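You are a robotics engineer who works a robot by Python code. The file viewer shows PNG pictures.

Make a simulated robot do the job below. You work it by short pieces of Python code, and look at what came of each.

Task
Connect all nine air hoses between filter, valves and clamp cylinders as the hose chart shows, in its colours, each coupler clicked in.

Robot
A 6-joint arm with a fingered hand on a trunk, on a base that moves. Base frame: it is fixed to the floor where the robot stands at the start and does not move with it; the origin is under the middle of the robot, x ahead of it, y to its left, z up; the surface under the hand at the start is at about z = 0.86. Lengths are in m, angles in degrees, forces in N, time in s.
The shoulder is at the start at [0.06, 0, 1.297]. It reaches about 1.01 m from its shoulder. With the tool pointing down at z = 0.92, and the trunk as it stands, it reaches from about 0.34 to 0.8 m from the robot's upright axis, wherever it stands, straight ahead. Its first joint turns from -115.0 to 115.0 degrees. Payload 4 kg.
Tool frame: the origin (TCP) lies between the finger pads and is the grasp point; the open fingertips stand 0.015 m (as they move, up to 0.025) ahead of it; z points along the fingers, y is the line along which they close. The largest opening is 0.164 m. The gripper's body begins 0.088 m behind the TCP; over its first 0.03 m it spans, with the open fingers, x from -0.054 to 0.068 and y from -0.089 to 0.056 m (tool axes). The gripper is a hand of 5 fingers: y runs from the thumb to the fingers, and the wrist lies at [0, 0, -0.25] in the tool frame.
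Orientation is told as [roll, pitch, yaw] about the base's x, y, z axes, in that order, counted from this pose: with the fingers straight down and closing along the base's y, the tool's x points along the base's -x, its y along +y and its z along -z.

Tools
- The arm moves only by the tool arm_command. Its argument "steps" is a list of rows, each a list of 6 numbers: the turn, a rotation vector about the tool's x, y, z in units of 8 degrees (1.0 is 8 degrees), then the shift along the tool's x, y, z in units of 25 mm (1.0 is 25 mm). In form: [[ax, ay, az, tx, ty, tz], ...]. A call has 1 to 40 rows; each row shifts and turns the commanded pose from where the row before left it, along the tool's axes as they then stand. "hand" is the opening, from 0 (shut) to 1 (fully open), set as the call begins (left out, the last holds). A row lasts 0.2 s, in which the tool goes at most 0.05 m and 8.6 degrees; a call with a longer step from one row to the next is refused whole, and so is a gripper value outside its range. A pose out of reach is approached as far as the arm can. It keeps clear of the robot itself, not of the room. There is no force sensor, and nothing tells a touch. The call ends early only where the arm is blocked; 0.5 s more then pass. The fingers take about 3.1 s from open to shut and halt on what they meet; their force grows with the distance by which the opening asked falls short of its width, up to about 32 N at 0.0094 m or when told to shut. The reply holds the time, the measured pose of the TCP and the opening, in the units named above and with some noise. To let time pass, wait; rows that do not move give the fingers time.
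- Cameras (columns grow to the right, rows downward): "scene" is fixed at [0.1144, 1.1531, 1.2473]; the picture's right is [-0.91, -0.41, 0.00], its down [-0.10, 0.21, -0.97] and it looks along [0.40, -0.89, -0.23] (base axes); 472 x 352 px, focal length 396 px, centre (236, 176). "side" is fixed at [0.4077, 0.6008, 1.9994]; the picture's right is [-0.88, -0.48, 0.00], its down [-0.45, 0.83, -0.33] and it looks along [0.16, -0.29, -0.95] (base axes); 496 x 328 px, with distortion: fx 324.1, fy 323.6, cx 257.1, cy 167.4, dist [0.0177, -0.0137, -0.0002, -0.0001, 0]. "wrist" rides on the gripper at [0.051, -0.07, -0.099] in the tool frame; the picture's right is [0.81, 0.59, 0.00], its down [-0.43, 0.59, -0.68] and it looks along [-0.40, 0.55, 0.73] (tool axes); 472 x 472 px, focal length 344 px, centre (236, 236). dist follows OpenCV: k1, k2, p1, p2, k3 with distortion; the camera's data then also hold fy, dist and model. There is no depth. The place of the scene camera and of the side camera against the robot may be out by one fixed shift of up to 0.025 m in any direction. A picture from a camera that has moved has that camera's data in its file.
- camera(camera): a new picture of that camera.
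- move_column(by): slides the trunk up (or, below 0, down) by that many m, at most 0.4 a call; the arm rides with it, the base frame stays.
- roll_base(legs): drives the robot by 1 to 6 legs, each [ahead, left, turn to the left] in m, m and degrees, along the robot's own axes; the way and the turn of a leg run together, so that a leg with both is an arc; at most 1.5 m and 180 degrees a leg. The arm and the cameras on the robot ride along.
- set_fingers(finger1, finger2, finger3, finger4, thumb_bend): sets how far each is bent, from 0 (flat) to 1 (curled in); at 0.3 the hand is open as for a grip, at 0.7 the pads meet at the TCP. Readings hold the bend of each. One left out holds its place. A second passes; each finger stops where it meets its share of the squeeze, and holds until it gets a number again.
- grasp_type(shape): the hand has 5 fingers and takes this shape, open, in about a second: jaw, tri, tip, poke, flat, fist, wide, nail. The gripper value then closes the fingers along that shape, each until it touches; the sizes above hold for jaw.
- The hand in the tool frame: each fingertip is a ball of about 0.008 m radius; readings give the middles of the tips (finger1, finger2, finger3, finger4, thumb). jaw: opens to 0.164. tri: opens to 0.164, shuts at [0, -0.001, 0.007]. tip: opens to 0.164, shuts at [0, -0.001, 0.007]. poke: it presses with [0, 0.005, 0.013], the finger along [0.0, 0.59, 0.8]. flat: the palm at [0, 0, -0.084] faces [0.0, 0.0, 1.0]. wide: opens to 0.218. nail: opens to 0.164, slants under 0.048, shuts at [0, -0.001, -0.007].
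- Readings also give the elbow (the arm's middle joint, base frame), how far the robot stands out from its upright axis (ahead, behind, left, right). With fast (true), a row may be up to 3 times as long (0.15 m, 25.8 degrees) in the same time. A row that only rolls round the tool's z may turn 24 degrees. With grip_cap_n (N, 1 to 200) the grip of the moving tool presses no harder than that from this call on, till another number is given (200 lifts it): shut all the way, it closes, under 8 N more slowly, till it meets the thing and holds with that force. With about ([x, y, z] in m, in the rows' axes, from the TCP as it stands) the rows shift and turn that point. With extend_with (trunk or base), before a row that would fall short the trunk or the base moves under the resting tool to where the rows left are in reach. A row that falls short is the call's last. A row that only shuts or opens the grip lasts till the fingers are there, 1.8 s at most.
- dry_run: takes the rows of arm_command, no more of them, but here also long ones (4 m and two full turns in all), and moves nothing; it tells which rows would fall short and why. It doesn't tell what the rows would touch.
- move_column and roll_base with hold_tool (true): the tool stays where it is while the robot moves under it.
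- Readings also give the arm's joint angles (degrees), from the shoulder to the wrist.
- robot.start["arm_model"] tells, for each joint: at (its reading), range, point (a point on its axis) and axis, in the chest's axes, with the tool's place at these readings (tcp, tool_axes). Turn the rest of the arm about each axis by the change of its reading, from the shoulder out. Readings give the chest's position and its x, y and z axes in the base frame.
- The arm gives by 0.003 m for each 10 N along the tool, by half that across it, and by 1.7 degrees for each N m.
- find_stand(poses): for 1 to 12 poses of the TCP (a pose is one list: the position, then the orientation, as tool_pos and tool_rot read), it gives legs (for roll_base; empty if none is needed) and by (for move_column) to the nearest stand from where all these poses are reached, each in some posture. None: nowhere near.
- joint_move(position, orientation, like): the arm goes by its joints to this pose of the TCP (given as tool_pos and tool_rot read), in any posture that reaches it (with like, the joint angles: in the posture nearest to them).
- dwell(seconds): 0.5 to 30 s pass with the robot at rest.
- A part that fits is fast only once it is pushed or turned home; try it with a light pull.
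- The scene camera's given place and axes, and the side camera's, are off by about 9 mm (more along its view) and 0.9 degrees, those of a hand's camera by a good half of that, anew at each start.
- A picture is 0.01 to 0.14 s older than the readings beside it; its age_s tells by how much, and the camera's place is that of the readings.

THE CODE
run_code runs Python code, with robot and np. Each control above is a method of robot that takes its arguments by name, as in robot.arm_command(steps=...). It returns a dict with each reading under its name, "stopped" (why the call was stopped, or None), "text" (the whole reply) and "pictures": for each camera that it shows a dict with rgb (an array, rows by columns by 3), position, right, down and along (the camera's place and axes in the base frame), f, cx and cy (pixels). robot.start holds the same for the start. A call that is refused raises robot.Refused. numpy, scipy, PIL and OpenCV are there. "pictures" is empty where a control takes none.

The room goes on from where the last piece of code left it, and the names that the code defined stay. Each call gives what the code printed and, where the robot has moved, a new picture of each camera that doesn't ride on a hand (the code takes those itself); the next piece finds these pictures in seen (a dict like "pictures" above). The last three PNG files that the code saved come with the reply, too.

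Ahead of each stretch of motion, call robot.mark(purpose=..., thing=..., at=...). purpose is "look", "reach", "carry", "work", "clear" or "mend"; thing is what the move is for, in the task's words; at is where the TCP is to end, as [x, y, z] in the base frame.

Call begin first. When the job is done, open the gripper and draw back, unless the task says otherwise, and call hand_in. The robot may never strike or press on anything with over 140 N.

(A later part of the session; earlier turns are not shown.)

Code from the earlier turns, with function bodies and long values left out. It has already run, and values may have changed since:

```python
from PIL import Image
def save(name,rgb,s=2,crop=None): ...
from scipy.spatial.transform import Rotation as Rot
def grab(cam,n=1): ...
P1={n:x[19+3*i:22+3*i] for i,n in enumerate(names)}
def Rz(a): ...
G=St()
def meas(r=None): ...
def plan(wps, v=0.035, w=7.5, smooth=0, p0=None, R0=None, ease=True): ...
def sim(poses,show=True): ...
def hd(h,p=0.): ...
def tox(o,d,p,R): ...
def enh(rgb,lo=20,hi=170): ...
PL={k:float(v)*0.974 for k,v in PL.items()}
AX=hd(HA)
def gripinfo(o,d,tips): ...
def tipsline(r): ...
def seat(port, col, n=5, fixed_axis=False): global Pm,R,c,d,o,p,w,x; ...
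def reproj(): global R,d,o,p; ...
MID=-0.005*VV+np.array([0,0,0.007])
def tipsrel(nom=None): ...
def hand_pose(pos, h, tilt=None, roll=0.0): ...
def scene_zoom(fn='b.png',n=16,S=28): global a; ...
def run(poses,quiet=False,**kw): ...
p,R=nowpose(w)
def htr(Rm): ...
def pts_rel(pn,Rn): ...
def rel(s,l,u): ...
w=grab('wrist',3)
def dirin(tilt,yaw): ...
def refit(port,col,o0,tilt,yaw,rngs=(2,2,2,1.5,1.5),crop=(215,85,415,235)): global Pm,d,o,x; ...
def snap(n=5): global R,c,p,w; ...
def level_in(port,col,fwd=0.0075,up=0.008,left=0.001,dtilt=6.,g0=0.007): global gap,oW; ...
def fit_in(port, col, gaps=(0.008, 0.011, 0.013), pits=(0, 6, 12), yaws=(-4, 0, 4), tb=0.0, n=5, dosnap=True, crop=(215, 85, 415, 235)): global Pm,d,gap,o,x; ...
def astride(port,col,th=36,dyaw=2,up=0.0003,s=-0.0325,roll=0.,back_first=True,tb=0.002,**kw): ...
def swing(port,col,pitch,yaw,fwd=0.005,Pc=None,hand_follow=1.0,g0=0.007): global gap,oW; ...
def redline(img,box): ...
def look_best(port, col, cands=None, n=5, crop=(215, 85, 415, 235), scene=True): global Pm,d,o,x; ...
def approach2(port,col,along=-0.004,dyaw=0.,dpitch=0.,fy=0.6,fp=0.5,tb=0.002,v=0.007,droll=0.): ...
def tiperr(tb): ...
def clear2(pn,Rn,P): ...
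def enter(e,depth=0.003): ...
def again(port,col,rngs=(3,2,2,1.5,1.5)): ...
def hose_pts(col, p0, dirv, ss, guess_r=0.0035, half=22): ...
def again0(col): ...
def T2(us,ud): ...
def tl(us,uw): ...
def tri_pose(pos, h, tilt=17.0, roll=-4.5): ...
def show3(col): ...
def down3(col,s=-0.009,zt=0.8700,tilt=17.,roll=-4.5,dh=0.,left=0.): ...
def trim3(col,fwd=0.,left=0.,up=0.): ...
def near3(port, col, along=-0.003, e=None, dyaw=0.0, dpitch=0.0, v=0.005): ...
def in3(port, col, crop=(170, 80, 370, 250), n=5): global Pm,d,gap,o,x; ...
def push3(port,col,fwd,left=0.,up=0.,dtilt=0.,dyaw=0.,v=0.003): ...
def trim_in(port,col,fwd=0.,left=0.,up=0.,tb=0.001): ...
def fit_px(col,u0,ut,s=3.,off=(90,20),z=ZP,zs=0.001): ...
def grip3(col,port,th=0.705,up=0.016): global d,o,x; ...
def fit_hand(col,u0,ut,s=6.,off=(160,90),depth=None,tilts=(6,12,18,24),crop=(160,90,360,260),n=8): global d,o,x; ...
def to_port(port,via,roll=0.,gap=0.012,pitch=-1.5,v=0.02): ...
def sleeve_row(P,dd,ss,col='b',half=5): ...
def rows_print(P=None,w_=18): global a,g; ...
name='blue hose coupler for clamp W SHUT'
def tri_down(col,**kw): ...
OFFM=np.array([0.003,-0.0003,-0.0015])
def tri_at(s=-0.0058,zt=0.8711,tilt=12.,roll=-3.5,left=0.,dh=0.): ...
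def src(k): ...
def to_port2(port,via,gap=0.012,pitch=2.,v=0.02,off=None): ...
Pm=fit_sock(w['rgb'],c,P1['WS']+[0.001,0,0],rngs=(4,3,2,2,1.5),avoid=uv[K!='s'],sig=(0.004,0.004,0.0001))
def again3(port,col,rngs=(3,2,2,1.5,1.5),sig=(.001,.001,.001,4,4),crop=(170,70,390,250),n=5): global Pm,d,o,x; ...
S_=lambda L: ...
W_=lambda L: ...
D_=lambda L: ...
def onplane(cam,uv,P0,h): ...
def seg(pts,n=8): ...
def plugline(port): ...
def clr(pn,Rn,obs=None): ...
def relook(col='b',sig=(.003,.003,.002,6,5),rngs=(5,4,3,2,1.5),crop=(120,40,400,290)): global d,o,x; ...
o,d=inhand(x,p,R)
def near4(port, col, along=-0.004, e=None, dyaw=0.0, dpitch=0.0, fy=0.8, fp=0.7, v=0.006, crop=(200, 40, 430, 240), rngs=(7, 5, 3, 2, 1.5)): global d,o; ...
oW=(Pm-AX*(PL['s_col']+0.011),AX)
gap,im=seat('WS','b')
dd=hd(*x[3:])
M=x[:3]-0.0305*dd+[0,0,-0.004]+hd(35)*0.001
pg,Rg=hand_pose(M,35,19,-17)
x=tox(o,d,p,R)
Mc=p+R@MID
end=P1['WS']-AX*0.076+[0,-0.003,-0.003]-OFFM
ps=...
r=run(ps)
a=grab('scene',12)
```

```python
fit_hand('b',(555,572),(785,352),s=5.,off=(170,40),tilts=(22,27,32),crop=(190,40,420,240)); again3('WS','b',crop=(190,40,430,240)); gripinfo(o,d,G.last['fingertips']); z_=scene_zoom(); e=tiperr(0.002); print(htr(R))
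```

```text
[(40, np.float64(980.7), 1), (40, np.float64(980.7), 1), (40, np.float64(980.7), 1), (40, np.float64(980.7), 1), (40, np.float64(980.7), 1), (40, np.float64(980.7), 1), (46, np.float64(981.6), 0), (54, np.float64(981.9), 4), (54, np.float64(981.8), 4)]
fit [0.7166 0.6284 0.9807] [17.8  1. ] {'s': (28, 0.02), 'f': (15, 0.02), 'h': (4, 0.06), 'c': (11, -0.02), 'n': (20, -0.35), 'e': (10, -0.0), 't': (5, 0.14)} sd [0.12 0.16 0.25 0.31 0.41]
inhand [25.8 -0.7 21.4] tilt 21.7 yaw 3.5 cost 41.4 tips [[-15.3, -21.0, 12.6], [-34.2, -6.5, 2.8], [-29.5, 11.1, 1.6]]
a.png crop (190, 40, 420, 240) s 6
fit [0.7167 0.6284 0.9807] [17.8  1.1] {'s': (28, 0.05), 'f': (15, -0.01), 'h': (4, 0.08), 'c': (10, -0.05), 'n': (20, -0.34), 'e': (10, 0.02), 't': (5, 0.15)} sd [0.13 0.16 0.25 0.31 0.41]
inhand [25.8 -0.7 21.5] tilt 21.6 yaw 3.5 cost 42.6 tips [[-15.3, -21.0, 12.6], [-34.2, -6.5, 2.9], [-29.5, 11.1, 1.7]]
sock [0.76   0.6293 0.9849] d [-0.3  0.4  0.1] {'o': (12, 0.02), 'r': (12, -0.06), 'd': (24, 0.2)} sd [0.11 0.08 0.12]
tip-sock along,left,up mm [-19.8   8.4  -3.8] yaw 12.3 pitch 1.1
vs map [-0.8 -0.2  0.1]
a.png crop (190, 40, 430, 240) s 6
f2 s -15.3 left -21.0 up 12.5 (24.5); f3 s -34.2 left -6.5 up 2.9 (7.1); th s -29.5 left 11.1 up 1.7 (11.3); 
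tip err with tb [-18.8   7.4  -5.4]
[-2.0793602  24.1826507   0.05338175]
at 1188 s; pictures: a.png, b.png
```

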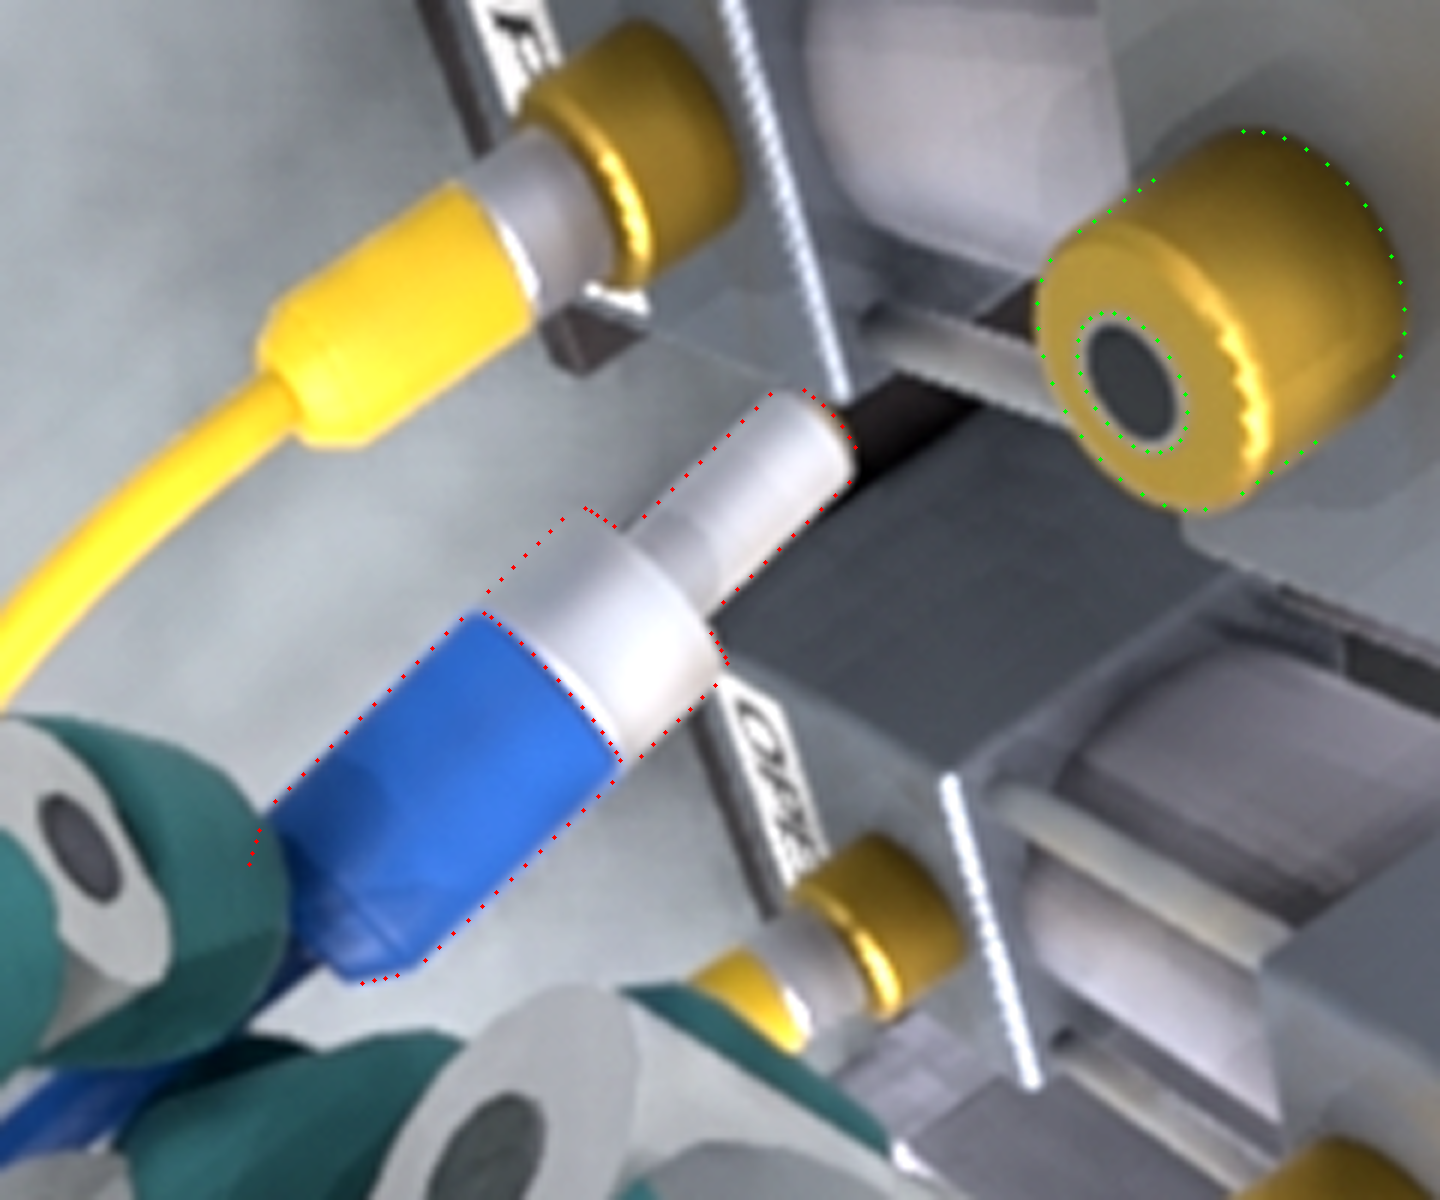

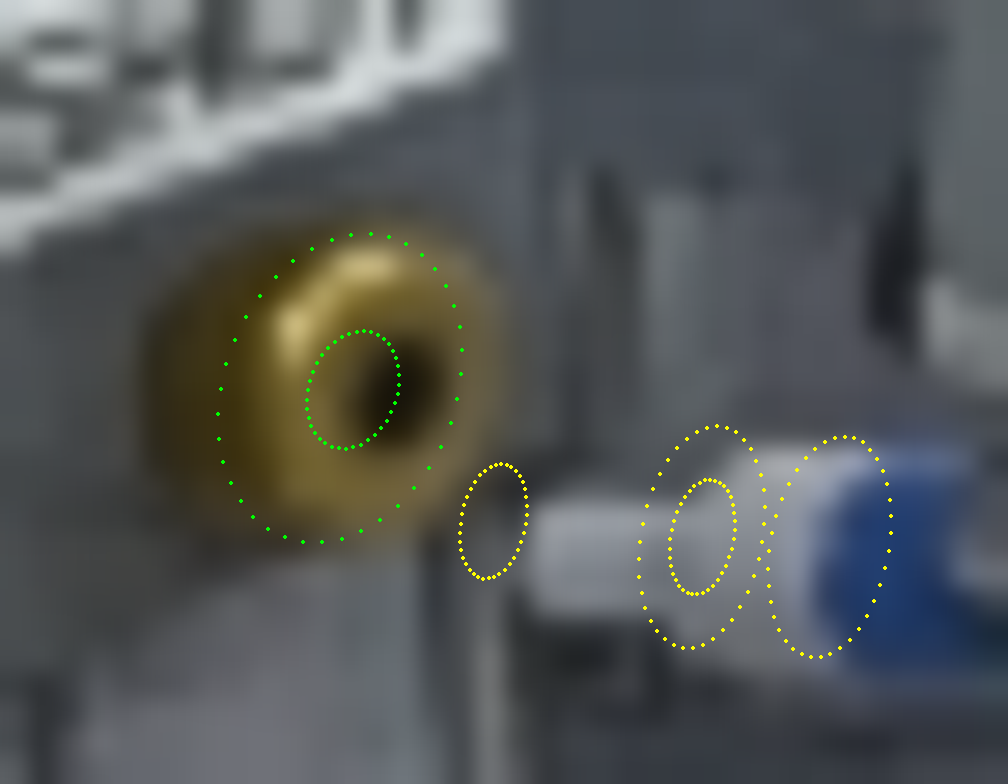

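```python
P1['WS']=Pm.copy(); e=tiperr(0.0025)
e=near4('WS','b',along=-0.006,e=e,dyaw=-10,dpitch=1,fy=0.85,fp=0.8,crop=(190,40,430,240)); gripinfo(o,d,G.last['fingertips']); rows_print()
```

```text
tip err with tb [-18.6   7.1  -5.8]
t 1188.9 stopped None pos [0.6975, 0.6209, 0.9952] err mm [ 3.9 -0.8 -0.8] deg [ 0.2  0.1 -0.1] q [-28.8, 42.9, 0.0, 73.5, -22.0, 46.1, 126.0]
t 1188.9 bend [1.0, 0.61, 0.69, 0.84, 0.7] f2 [16.4 22.5  7.1] f3 [-4.6  9.7  6.5] th [-1.  -9.9  7.5] f3-th 20.0
fit [0.7286 0.6248 0.9886] [9.3 6.7] {'s': (28, 0.04), 'f': (15, -0.03), 'h': (4, 0.03), 'c': (14, -0.21), 'n': (20, -0.45), 'e': (10, -0.39), 't': (6, 0.08)} sd [0.1  0.16 0.23 0.3  0.39]
inhand [26.6 -1.5 18.8] tilt 16.6 yaw 4.2 cost 40.6 tips [[-14.8, -21.8, 11.2], [-34.1, -8.4, 4.0], [-29.0, 10.7, 1.6]]
sock [0.7595 0.629  0.9849] d [ 0.1 -0.3  0. ] {'o': (12, 0.01), 'r': (12, -0.16), 'd': (24, -0.21)} sd [0.08 0.08 0.12]
tip-sock along,left,up mm [-7.5  0.4  6.4] yaw 3.8 pitch 6.7
vs map [-0.5 -0.4  0. ]
a.png crop (190, 40, 430, 240) s 6
hand [-12.   24.9   0.6]
tip err with tb [-6.9  0.5  6.5]
f2 s -14.8 left -22.2 up 10.5 (24.5); f3 s -34.1 left -8.6 up 3.7 (9.3); th s -29.0 left 10.7 up 1.9 (10.8); 
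socket [ 40.95 229.1 ] axis [(0.024, [43.52, 226.44]), (0.016, [47.08, 227.33]), (0.005, [52.0, 228.57]), (-0.019, [62.86, 231.29])]
     [36 37 38 39 40 41 42 43 44 45 46 47 48 49 50 51 52 53]
224 [ 47  42  44  89 157 162 108  88  91  77  77  71  66  95 111 120 125 122]
225 [ 44  42  74 135 111  91  60  64 105 130 120 101  98 100 116 133 107 114]
226 [ 43  61 128 106  73  63  61  82 132 133 130 129 132 131 128 133 116  89]
227 [ 44  64 110  76  65  40  35  85 131 128 124 119 122 122 121 126 126 105]
228 [ 43  62  83  73  54  24  20  69 130 124 118 113 114 116 118 120 122  91]
229 [ 41  58  71  75  44  19  17  37  80  86  83 105 115 119 114 112 115  73]
230 [ 41  56  74  85  51  23  27  56  74  70  70  70  74 120 118 114 107  70]
231 [ 41  52  76  84  66  56  60  84  77  67  58  43  55 122 118 114 112  68]
232 [ 47  50  77  83  85  86  81  83  71  57  46  43  46  79  84 105 117  86]
233 [52 52 58 66 78 86 85 69 73 71 50 41 45 67 71 69 66 72]
234 [52 53 57 74 82 93 90 53 79 89 49 39 45 71 73 65 55 60]
235 [ 65  80  94 102  99 101 101  58  83  92  51  42  44  61  72  65  52  57]
at 1189 s; pictures: scene, side, a.png, b.png
```

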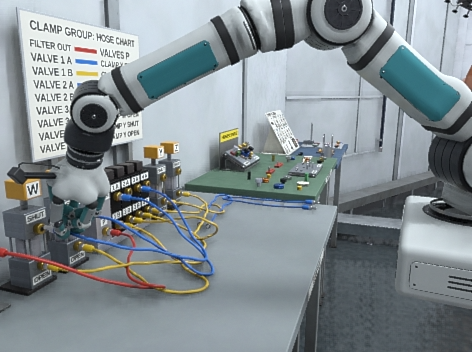

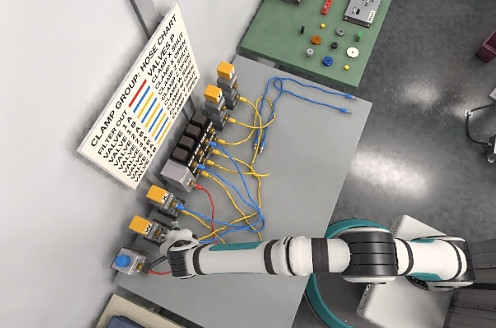

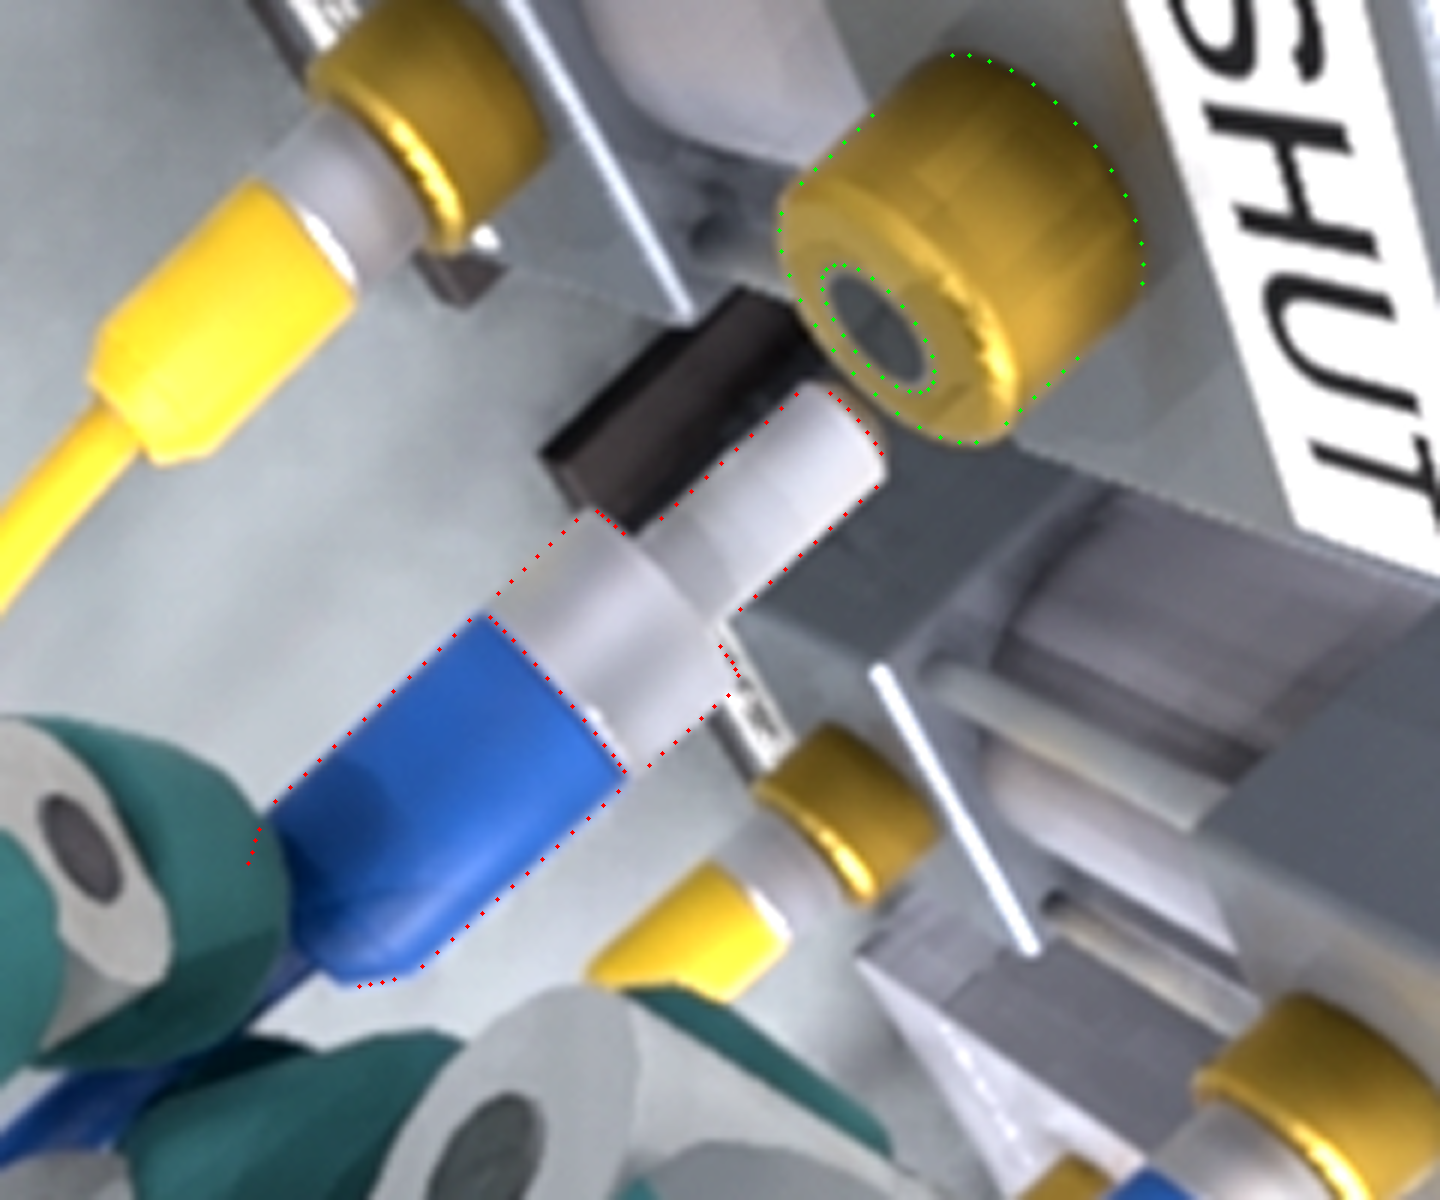

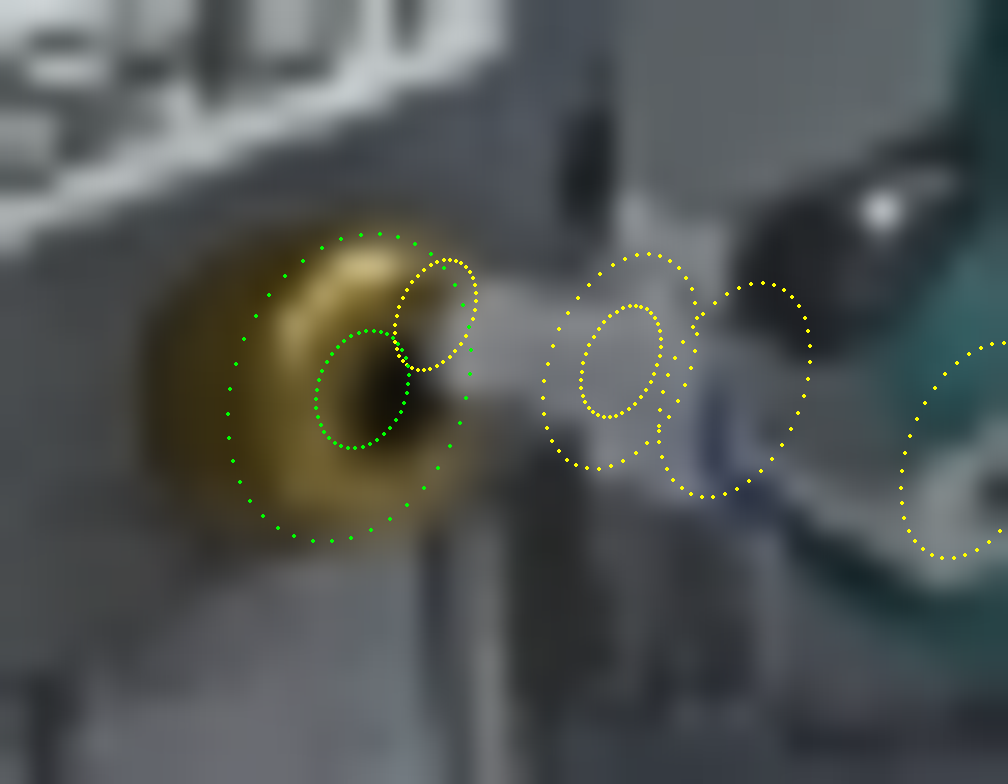

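```python
e=tiperr(0.0013); e=near4('WS','b',along=-0.0028,e=e,v=0.003,rngs=(5,3,2,2,1.5),crop=(190,60,420,240)); gripinfo(o,d,G.last['fingertips']); rows_print()
```

```text
tip err with tb [-6.7 -0.3  5.5]
t 1189.8 stopped None pos [0.7005, 0.622, 0.9893] err mm [ 3.1 -0.4 -1.3] deg [0.2 0.1 0. ] q [-28.7, 43.8, 0.0, 72.6, -22.0, 46.0, 125.8]
t 1189.8 bend [1.0, 0.61, 0.69, 0.84, 0.7] f2 [16.4 22.5  7.1] f3 [-4.6  9.7  6.5] th [-1.  -9.9  7.5] f3-th 20.0
fit [0.7321 0.6257 0.9833] [9.1 6.3] {'s': (28, 0.04), 'f': (15, 0.02), 'h': (4, 0.08), 'c': (13, -0.26), 'n': (20, -0.58), 'e': (10, -0.31), 't': (7, 0.1)} sd [0.1  0.16 0.23 0.29 0.38]
inhand [26.6 -1.6 18.9] tilt 17.1 yaw 4.0 cost 37.1 tips [[-14.8, -21.9, 11.1], [-34.1, -8.6, 3.8], [-29.1, 10.6, 1.4]]
sock [0.7589 0.6296 0.9847] d [ 0.2 -0.2 -0.2] {'o': (12, 0.14), 'r': (10, 0.23), 'd': (19, -0.2)} sd [0.08 0.08 0.12]
tip-sock along,left,up mm [-3.3  0.2  1.2] yaw 3.6 pitch 6.3
vs map [-1.1  0.3 -0.2]
a.png crop (190, 60, 420, 240) s 6
hand [-12.   24.9   0.6]
tip err with tb [-2.7  0.2  1.2]
f2 s -14.8 left -22.2 up 10.5 (24.6); f3 s -34.1 left -8.7 up 3.5 (9.4); th s -29.1 left 10.5 up 1.7 (10.7); 
socket [ 40.89 229.38] axis [(0.024, [42.07, 229.03]), (0.016, [45.61, 229.9]), (0.005, [50.5, 231.11]), (-0.019, [61.3, 233.77])]
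     [36 37 38 39 40 41 42 43 44 45 46 47 48 49 50 51 52 53]
224 [ 46  43  43  80 160 158  95  84  92  74  68  41  72 127 105  95  95  63]
225 [ 44  44  62  53  81  77  55  54  67  87  81  75  91 133 131 126 106  44]
226 [ 42  63 136  95  60  54  49  60  62  69  76  77  76  94 126 130  75  29]
227 [ 43  66 117  77  46  31  59 110 111 103 103  87  87 108 118 117  66  29]
228 [ 42  63  83  65  49  36 101 114 111 106 109 112 115 117 118  97  59  43]
229 [ 40  56  64  64  34  33 105 114 112 103 103 105 111 112 113 103  72  73]
230 [ 41  54  62  66  38  24  77 104 111 105 104 107 109 107 109 101  66  80]
231 [ 41  51  62  66  52  40  50  67  78  72  97 113 108 102 103  84  78  78]
232 [ 47  49  65  64  68  61  59  62  66  57  56  92 108 104  99  75  86  72]
233 [ 52  53  56  58  68  71  72  60  72  69  48  68 106 104 101  81  70  93]
234 [52 53 58 75 83 91 93 53 77 86 49 44 54 62 89 89 61 63]
235 [ 65  80  97 103 100 101 102  56  80  91  51  42  42  42  57  63  60  54]
at 1190 s; pictures: scene, side, a.png, b.png
```

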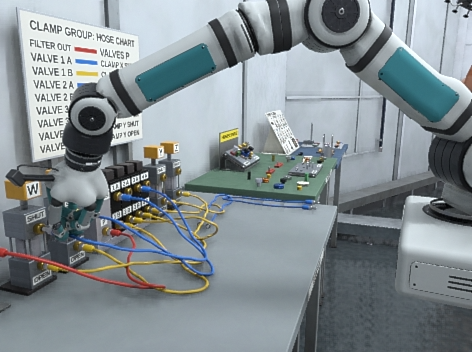

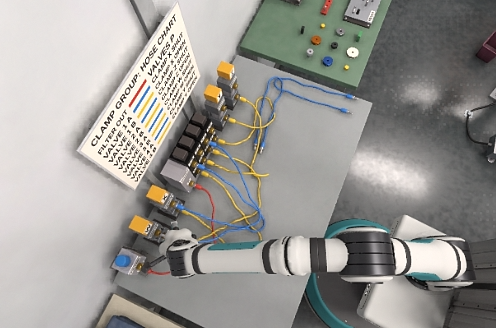

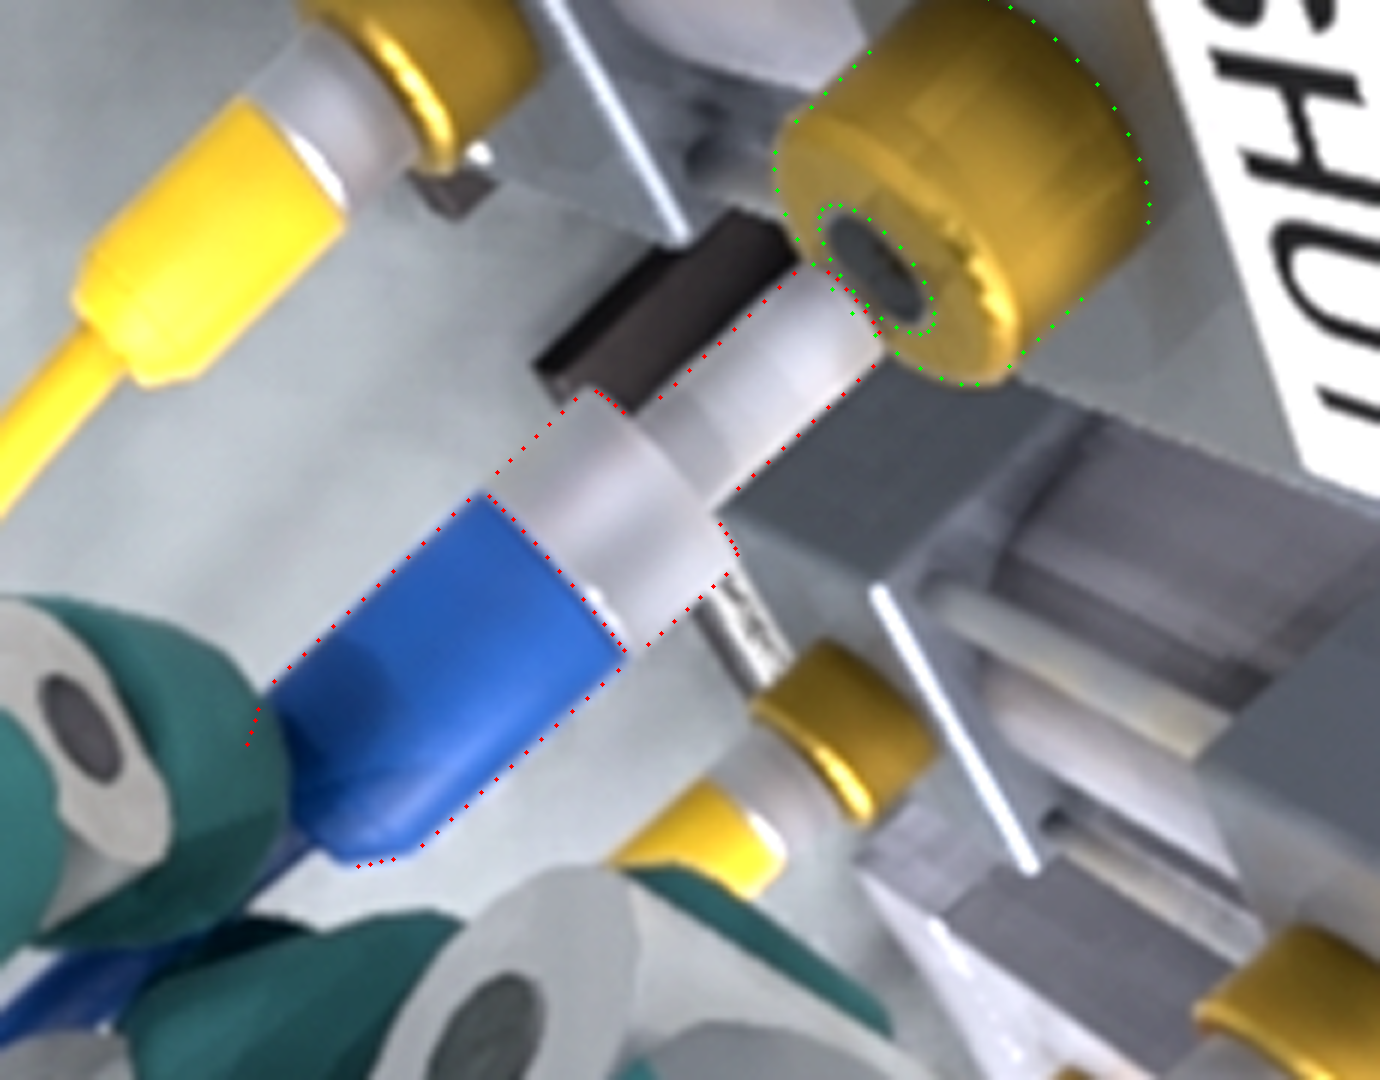

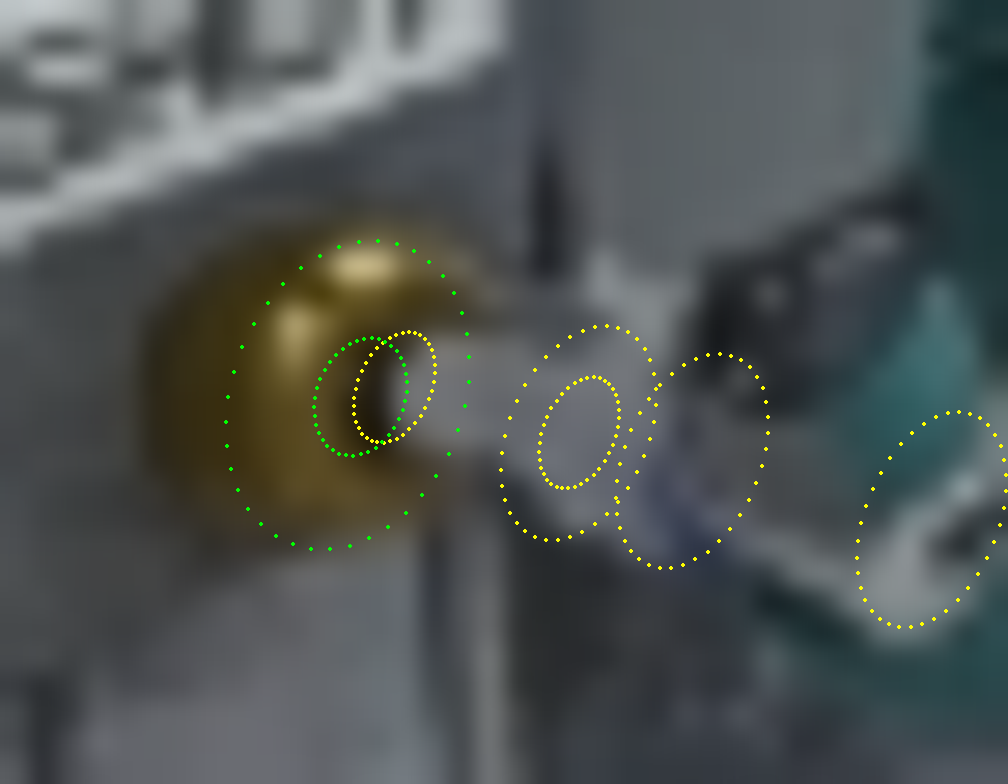

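```python
e=np.array([-0.0026,-0.0002,0.0005]); enter(e,0.005)
fit_in('WS','b',gaps=(0.0112,),pits=(2,6),yaws=(0,3),tb=0.001,crop=(180,60,410,240)); print(tipsrel().round(1).tolist(), ((p-G.p)*1e3).round(1))
```

```text
t 1191.3 stopped None pos [0.708, 0.6237, 0.9899] err mm [ 3.   0.4 -0.2] deg [0.2 0.2 0. ] q [-28.5, 45.2, 0.0, 70.5, -21.6, 46.7, 125.2]
t 1191.3 bend [1.0, 0.61, 0.68, 0.84, 0.7] f2 [16.4 22.5  7.1] f3 [-5.5 10.1  7.9] th [-0.5 -5.9  4.6] f3-th 17.1
IN WS gap 12.0 yaw 5.0 pitch 7.9 cost 18.9 inhand [25.9 -0.1 18.9]
f2 s -14.2 left -20.5 up 10.8 (23.2); f3 s -33.9 left -7.0 up 3.0 (7.6); th s -28.6 left 8.9 up 6.1 (10.8); 
a.png crop (180, 60, 410, 240) s 5
[[-14.2, -20.0, 11.7], [-33.9, -6.9, 3.3], [-28.6, 9.2, 5.7]] [ 2.8 -0.2  0.4]
at 1191 s; pictures: scene, side, a.png
```

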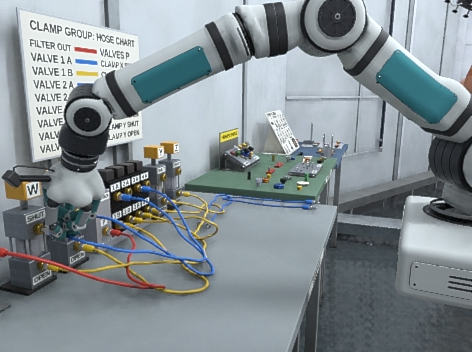

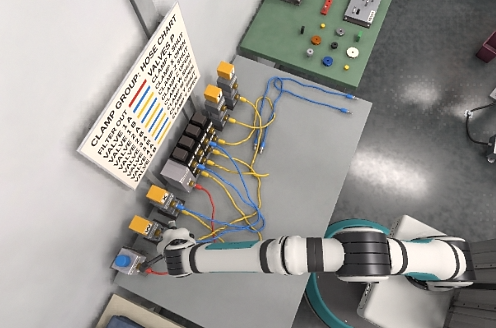

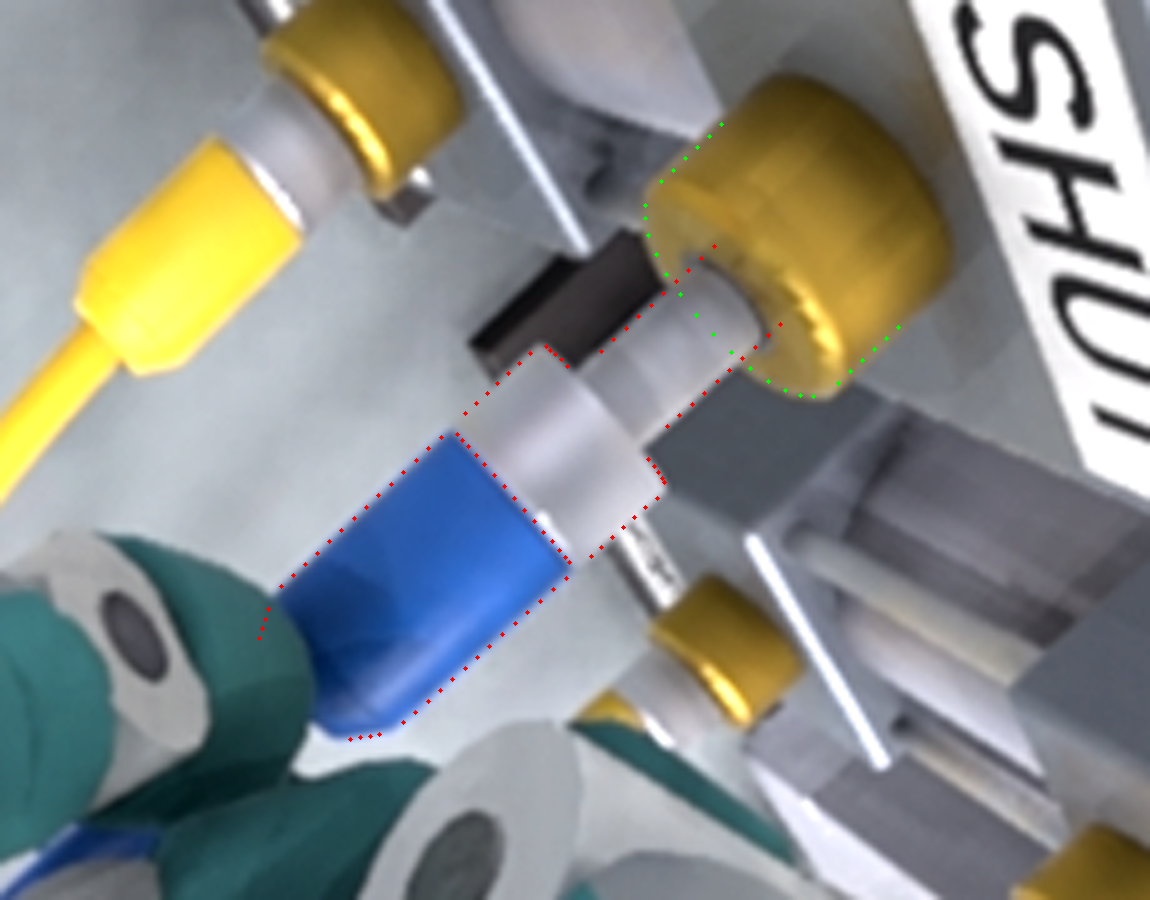

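```python
def swing2(port,col,pitch,yaw,hyaw=0.,hpitch=0.,fwd=0.005,f0=(0.15,0.35),g0=0.008,v=0.0025):
    # move the pinch on an arc about the mouth (taking out pitch and yaw), turn the hand by hyaw/hpitch, and push by fwd
    global oW,gap
    Pc=Pm-(p-G.p); lf=np.cross([0,0,1.],AX); M=G.p+G.R@MID
    robot.mark(purpose='work',thing=name,at=[float(v_) for v_ in P1[port]-AX*0.04])
    def Rk(a_,b_): return Rz(a_)@Rot.from_rotvec(-lf*np.radians(b_)).as_matrix()
    wps=[]
    for k,f_ in ((0.5,f0[0]),(1,f0[1]),(1,1)):
        Rn=Rk(hyaw*k,hpitch*k)@G.R; wps.append((Pc+Rk(-yaw*k,-pitch*k)@(M-Pc)+AX*fwd*f_-Rn@MID,Rn))
    r=run(plan(wps,v=v,w=3,smooth=0.3)); tipsline(r)
    oW=(Pm-AX*(PL['s_col']+g0),AX); reproj(); gap,im=seat(port,col); print('lag %.1f'%((G.p-meas()[0])@AX*1e3),'hand',htr(R).round(1))
    save('b.png',enh(w['rgb'],5,200),4,(130,70,440,290))
swing2('WS','b',pitch=9.0,yaw=4.0,hyaw=12,hpitch=0,fwd=0.005,g0=0.010)
```

```text
t 1193.0 stopped None pos [0.7141, 0.6266, 0.996] err mm [ 4.2 -0.8 -2.3] deg [-0.2 -0.2 -0.2] q [-27.1, 43.6, 0.0, 72.0, -16.2, 42.8, 109.2]
t 1193.0 bend [1.0, 0.61, 0.69, 0.84, 0.72] f2 [16.4 22.5  7.1] f3 [-6.6  7.9  6.7] th [-0.2 -2.   1.6] f3-th 12.8
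SEAT WS collar gap 12.9 mm yaw -0.2 pitch 0.1 sock in tool [36.  10.5 31.5] plug in tool [16.5  6.1 22.3] n 6
f2 s -3.4 left -15.4 up 15.9 (22.1); f3 s -26.7 left -6.4 up 5.1 (8.2); th s -25.1 left 4.9 up 11.0 (12.0); 
lag -4.1 hand [-0.1 25.1  0.3]
at 1193 s; pictures: scene, side, a.png, b.png
```

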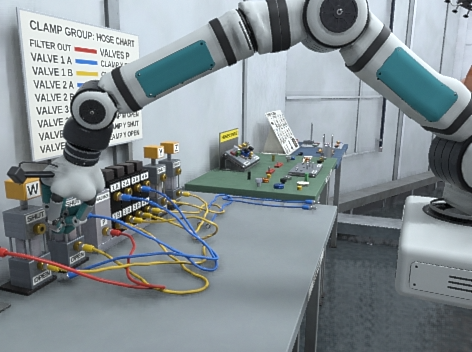

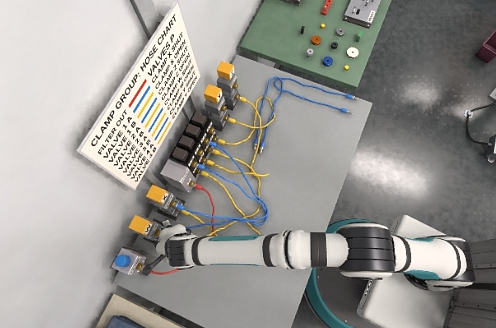

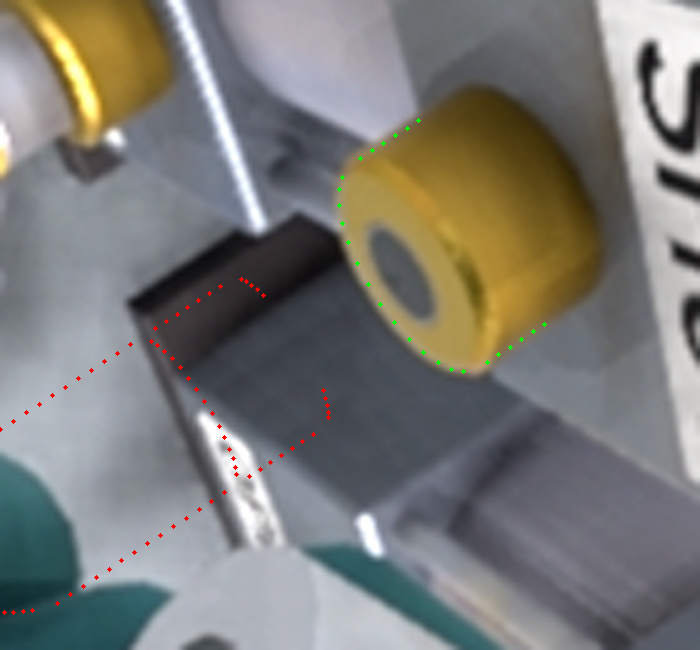

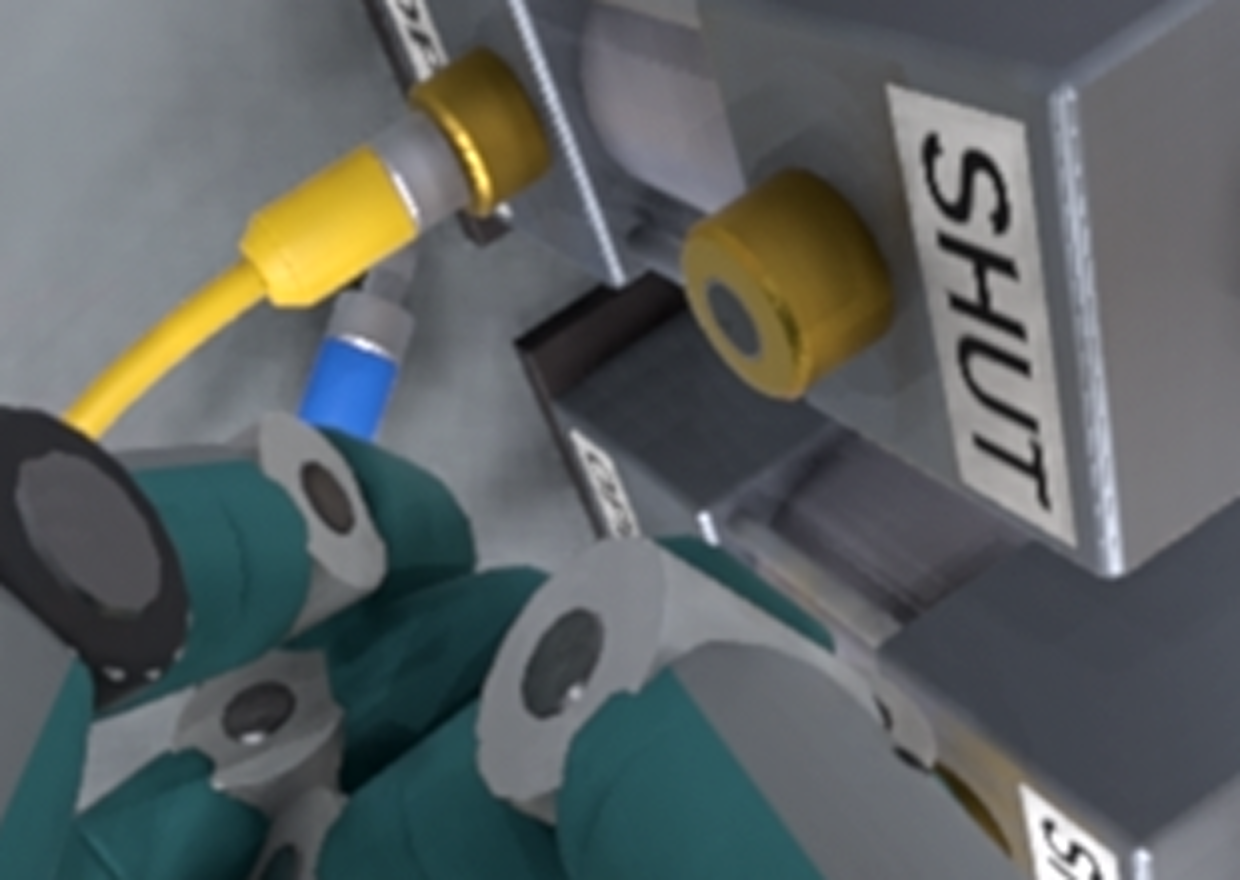

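```python
x=fit_px('b',(357,345),(400,245),s=4.,off=(130,70),z=0.872,zs=0.003); x[4]=-17; x[2]=0.8738; print(x)
x=np.array([0.7435,0.591,0.8738,35,-17.8]); dd=hd(*x[3:]); M=x[:3]-0.031*dd
pg,Rg=hand_pose(M,35,16,-17); axz=-Rg[:,2]
robot.mark(purpose='mend',thing=name,at=[float(v) for v in pg])
r=robot.set_fingers(finger3=0.66,thumb_bend=0.66); G.last=r; tipsline(r)
ps=plan([hand_pose([0.698,0.603,0.975],18,22,-8),(pg+axz*0.055-OFFM,Rg),(pg+axz*0.024-OFFM,Rg,0.012)],v=0.018,w=5,smooth=1); sim(ps)
print([min(clr(*a_).items(),key=lambda kv:kv[1][0]) for a_ in ps][::2])
r=run(ps); tipsline(r); relook(sig=(.005,.005,.002,8,5),rngs=(8,6,4,3,2,1.5),crop=(120,10,400,290))
```

```text
fit [0.7433 0.5863 0.8755] [48.1 -0. ] {'s': (18, -0.06), 'f': (0, None), 'h': (0, None), 'c': (14, -0.03), 'n': (16, -0.12), 'e': (2, -0.05), 't': (4, 0.07)} sd [0.4  0.65 1.41 0.82 1.47]
[  0.74331384   0.58626976   0.8738      48.06539533 -17.        ]
t 1194.2 bend [1.0, 0.61, 0.66, 0.84, 0.68] f2 [16.4 22.5  7.1] f3 [-8.9 12.4  6.3] th [  0.1 -14.9   6.4] f3-th 28.7
rows 12 min [-27.  42.   0.  73. -22.  38.  75.] max [-25.  48.   0.  79. -16.  43. 107.] end [-25.  48.   0.  76. -22.  38.  75.] err 0.0 maxstep 5.0
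[('WSs', (18, 'f2')), ('WSs', (23, 'f2')), ('WSs', (29, 'f2')), ('XS', (18, 'f3')), ('XS', (4, 'f3')), ('WO', (-2, 'th'))]
t 1197.0 stopped None pos [0.71, 0.5778, 0.9139] err mm [ 3.3 -0.6 -0.2] deg [-0.1 -0.1 -0.1] q [-24.5, 48.3, 0.0, 76.3, -21.8, 38.0, 74.5]
t 1197.0 bend [1.0, 0.61, 0.66, 0.84, 0.66] f2 [16.4 22.5  7.1] f3 [-8.9 12.4  6.3] th [ -0.2 -16.2   6.2] f3-th 29.9
fit [0.745  0.5891 0.8746] [ 38.  -20.3] {'s': (28, -0.04), 'f': (15, 0.07), 'h': (8, 0.24), 'c': (14, -0.27), 'n': (16, -0.03), 'e': (8, 0.08), 't': (2, 0.65)} sd [0.3  0.21 0.34 0.66 0.54]
[[-25.9, -3.5, 36.4], [-48.2, -2.4, 20.8], [-44.3, 26.2, 12.8]] [ 2.8  0.1 -0.6]
f2 s -25.9 left -12.9 up 34.3 (36.6); f3 s -48.2 left -7.7 up 19.4 (20.9); th s -44.3 left 21.9 up 19.2 (29.1); 
a.png crop (120, 10, 400, 290) s 4
at 1197 s; pictures: scene, side, a.png
```

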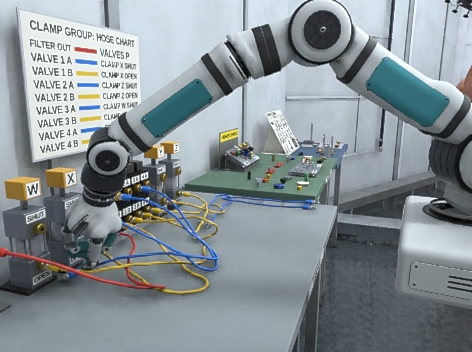

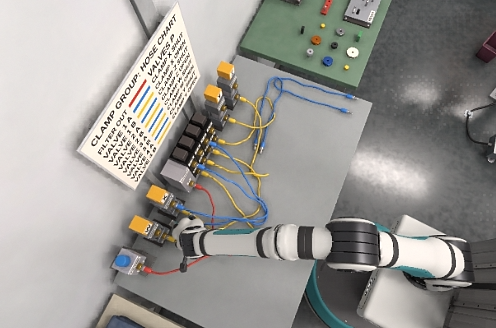

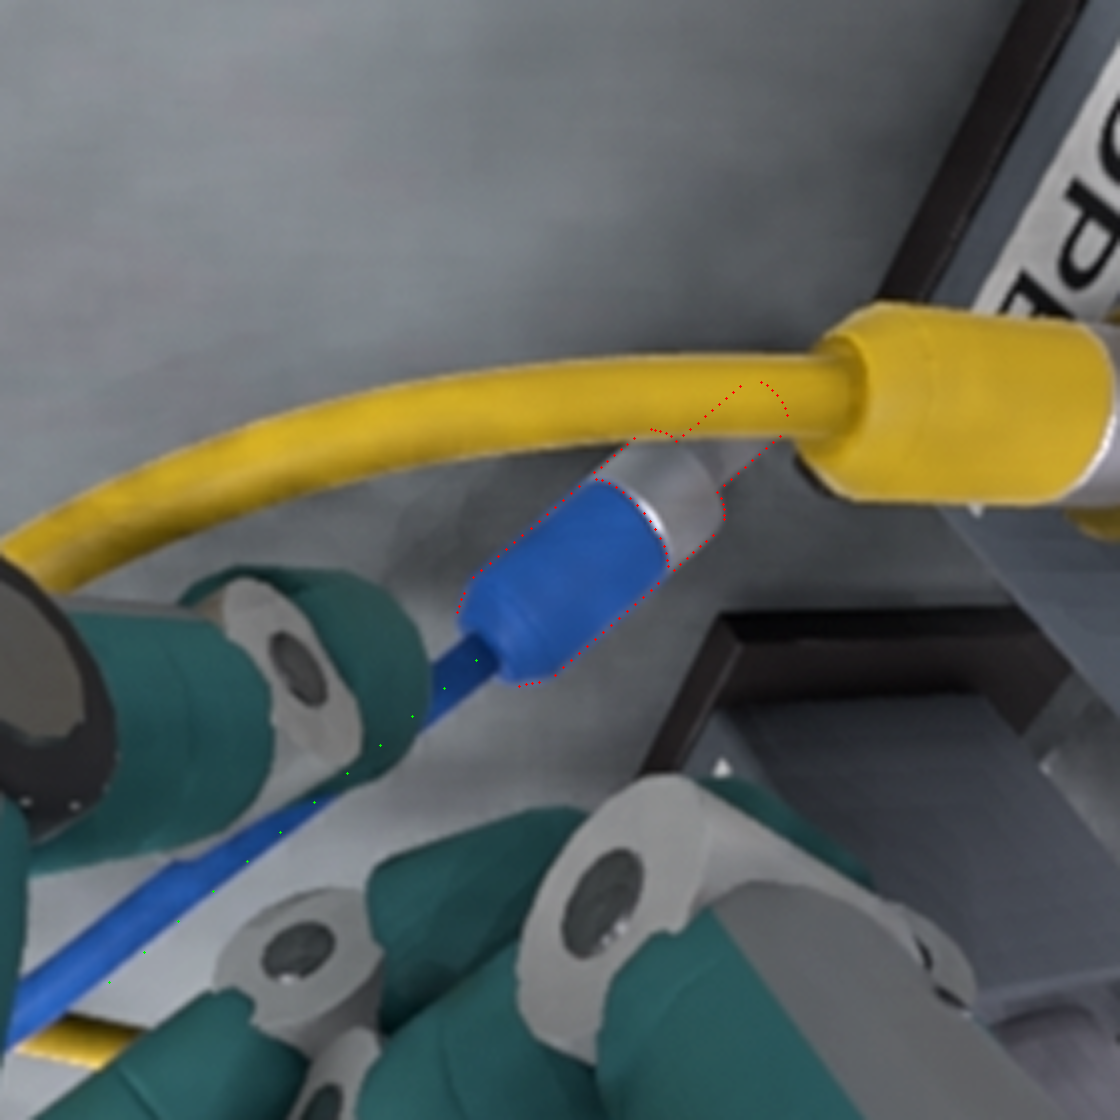

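```python
dd=hd(*x[3:]); M=x[:3]-0.0305*dd+[0,0,-0.0075]+hd(37)*0.0005+np.cross([0,0,1.],hd(37))*-0.001; pg,Rg=hand_pose(M,37,17,-19); print(M,{k:v for k,v in clr(pg,Rg).items() if v[0]<10})
r=run(plan([(pg-OFFM,Rg,0.006)],w=4,smooth=0.7)); tipsline(r)
x[4]=-13; x[2]-=0.003; relook(sig=(.004,.004,.002,6,5)); print((np.array(G.last['fingertips'])@R.T+p)[[2,4],2])
```

```text
[0.72342448 0.57099415 0.8776713 ] {'XS': (9, 'palm'), 'XOp': (-1, 'f3'), 'WOp': (1, 'f1'), 'WO': (-8, 'th'), 'XO': (1, 'f3'), 'red2': (-5, 'cam'), 'face': (7, 'f2')}
t 1198.8 stopped None pos [0.7226, 0.5738, 0.8872] err mm [2.8 0.1 0.8] deg [ 0.  -0.2 -0.2] q [-24.0, 51.6, 0.0, 75.4, -25.3, 34.0, 75.2]
t 1198.8 bend [1.0, 0.61, 0.66, 0.84, 0.66] f2 [16.4 22.5  7.1] f3 [-8.9 12.4  6.3] th [ -0.2 -16.2   6.2] f3-th 29.9
fit [0.7465 0.5908 0.8731] [ 42.1 -12.4] {'s': (25, -0.26), 'f': (9, 0.14), 'h': (6, 0.21), 'c': (8, 0.13), 'n': (8, -0.17), 'e': (3, -0.73), 't': (5, 0.07)} sd [0.27 0.19 0.24 0.49 0.37]
[[-10.5, -14.4, 16.6], [-34.5, -12.6, 3.7], [-30.4, 15.6, -5.4]] [ 3.2  0.1 -0.1]
f2 s -10.5 left -18.7 up 11.5 (22.0); f3 s -34.5 left -13.2 up -0.3 (13.2); th s -30.4 left 16.5 up -0.4 (16.5); 
a.png crop (120, 40, 400, 290) s 4
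[0.88407259 0.8742993 ]
at 1199 s; pictures: scene, side, a.png
```

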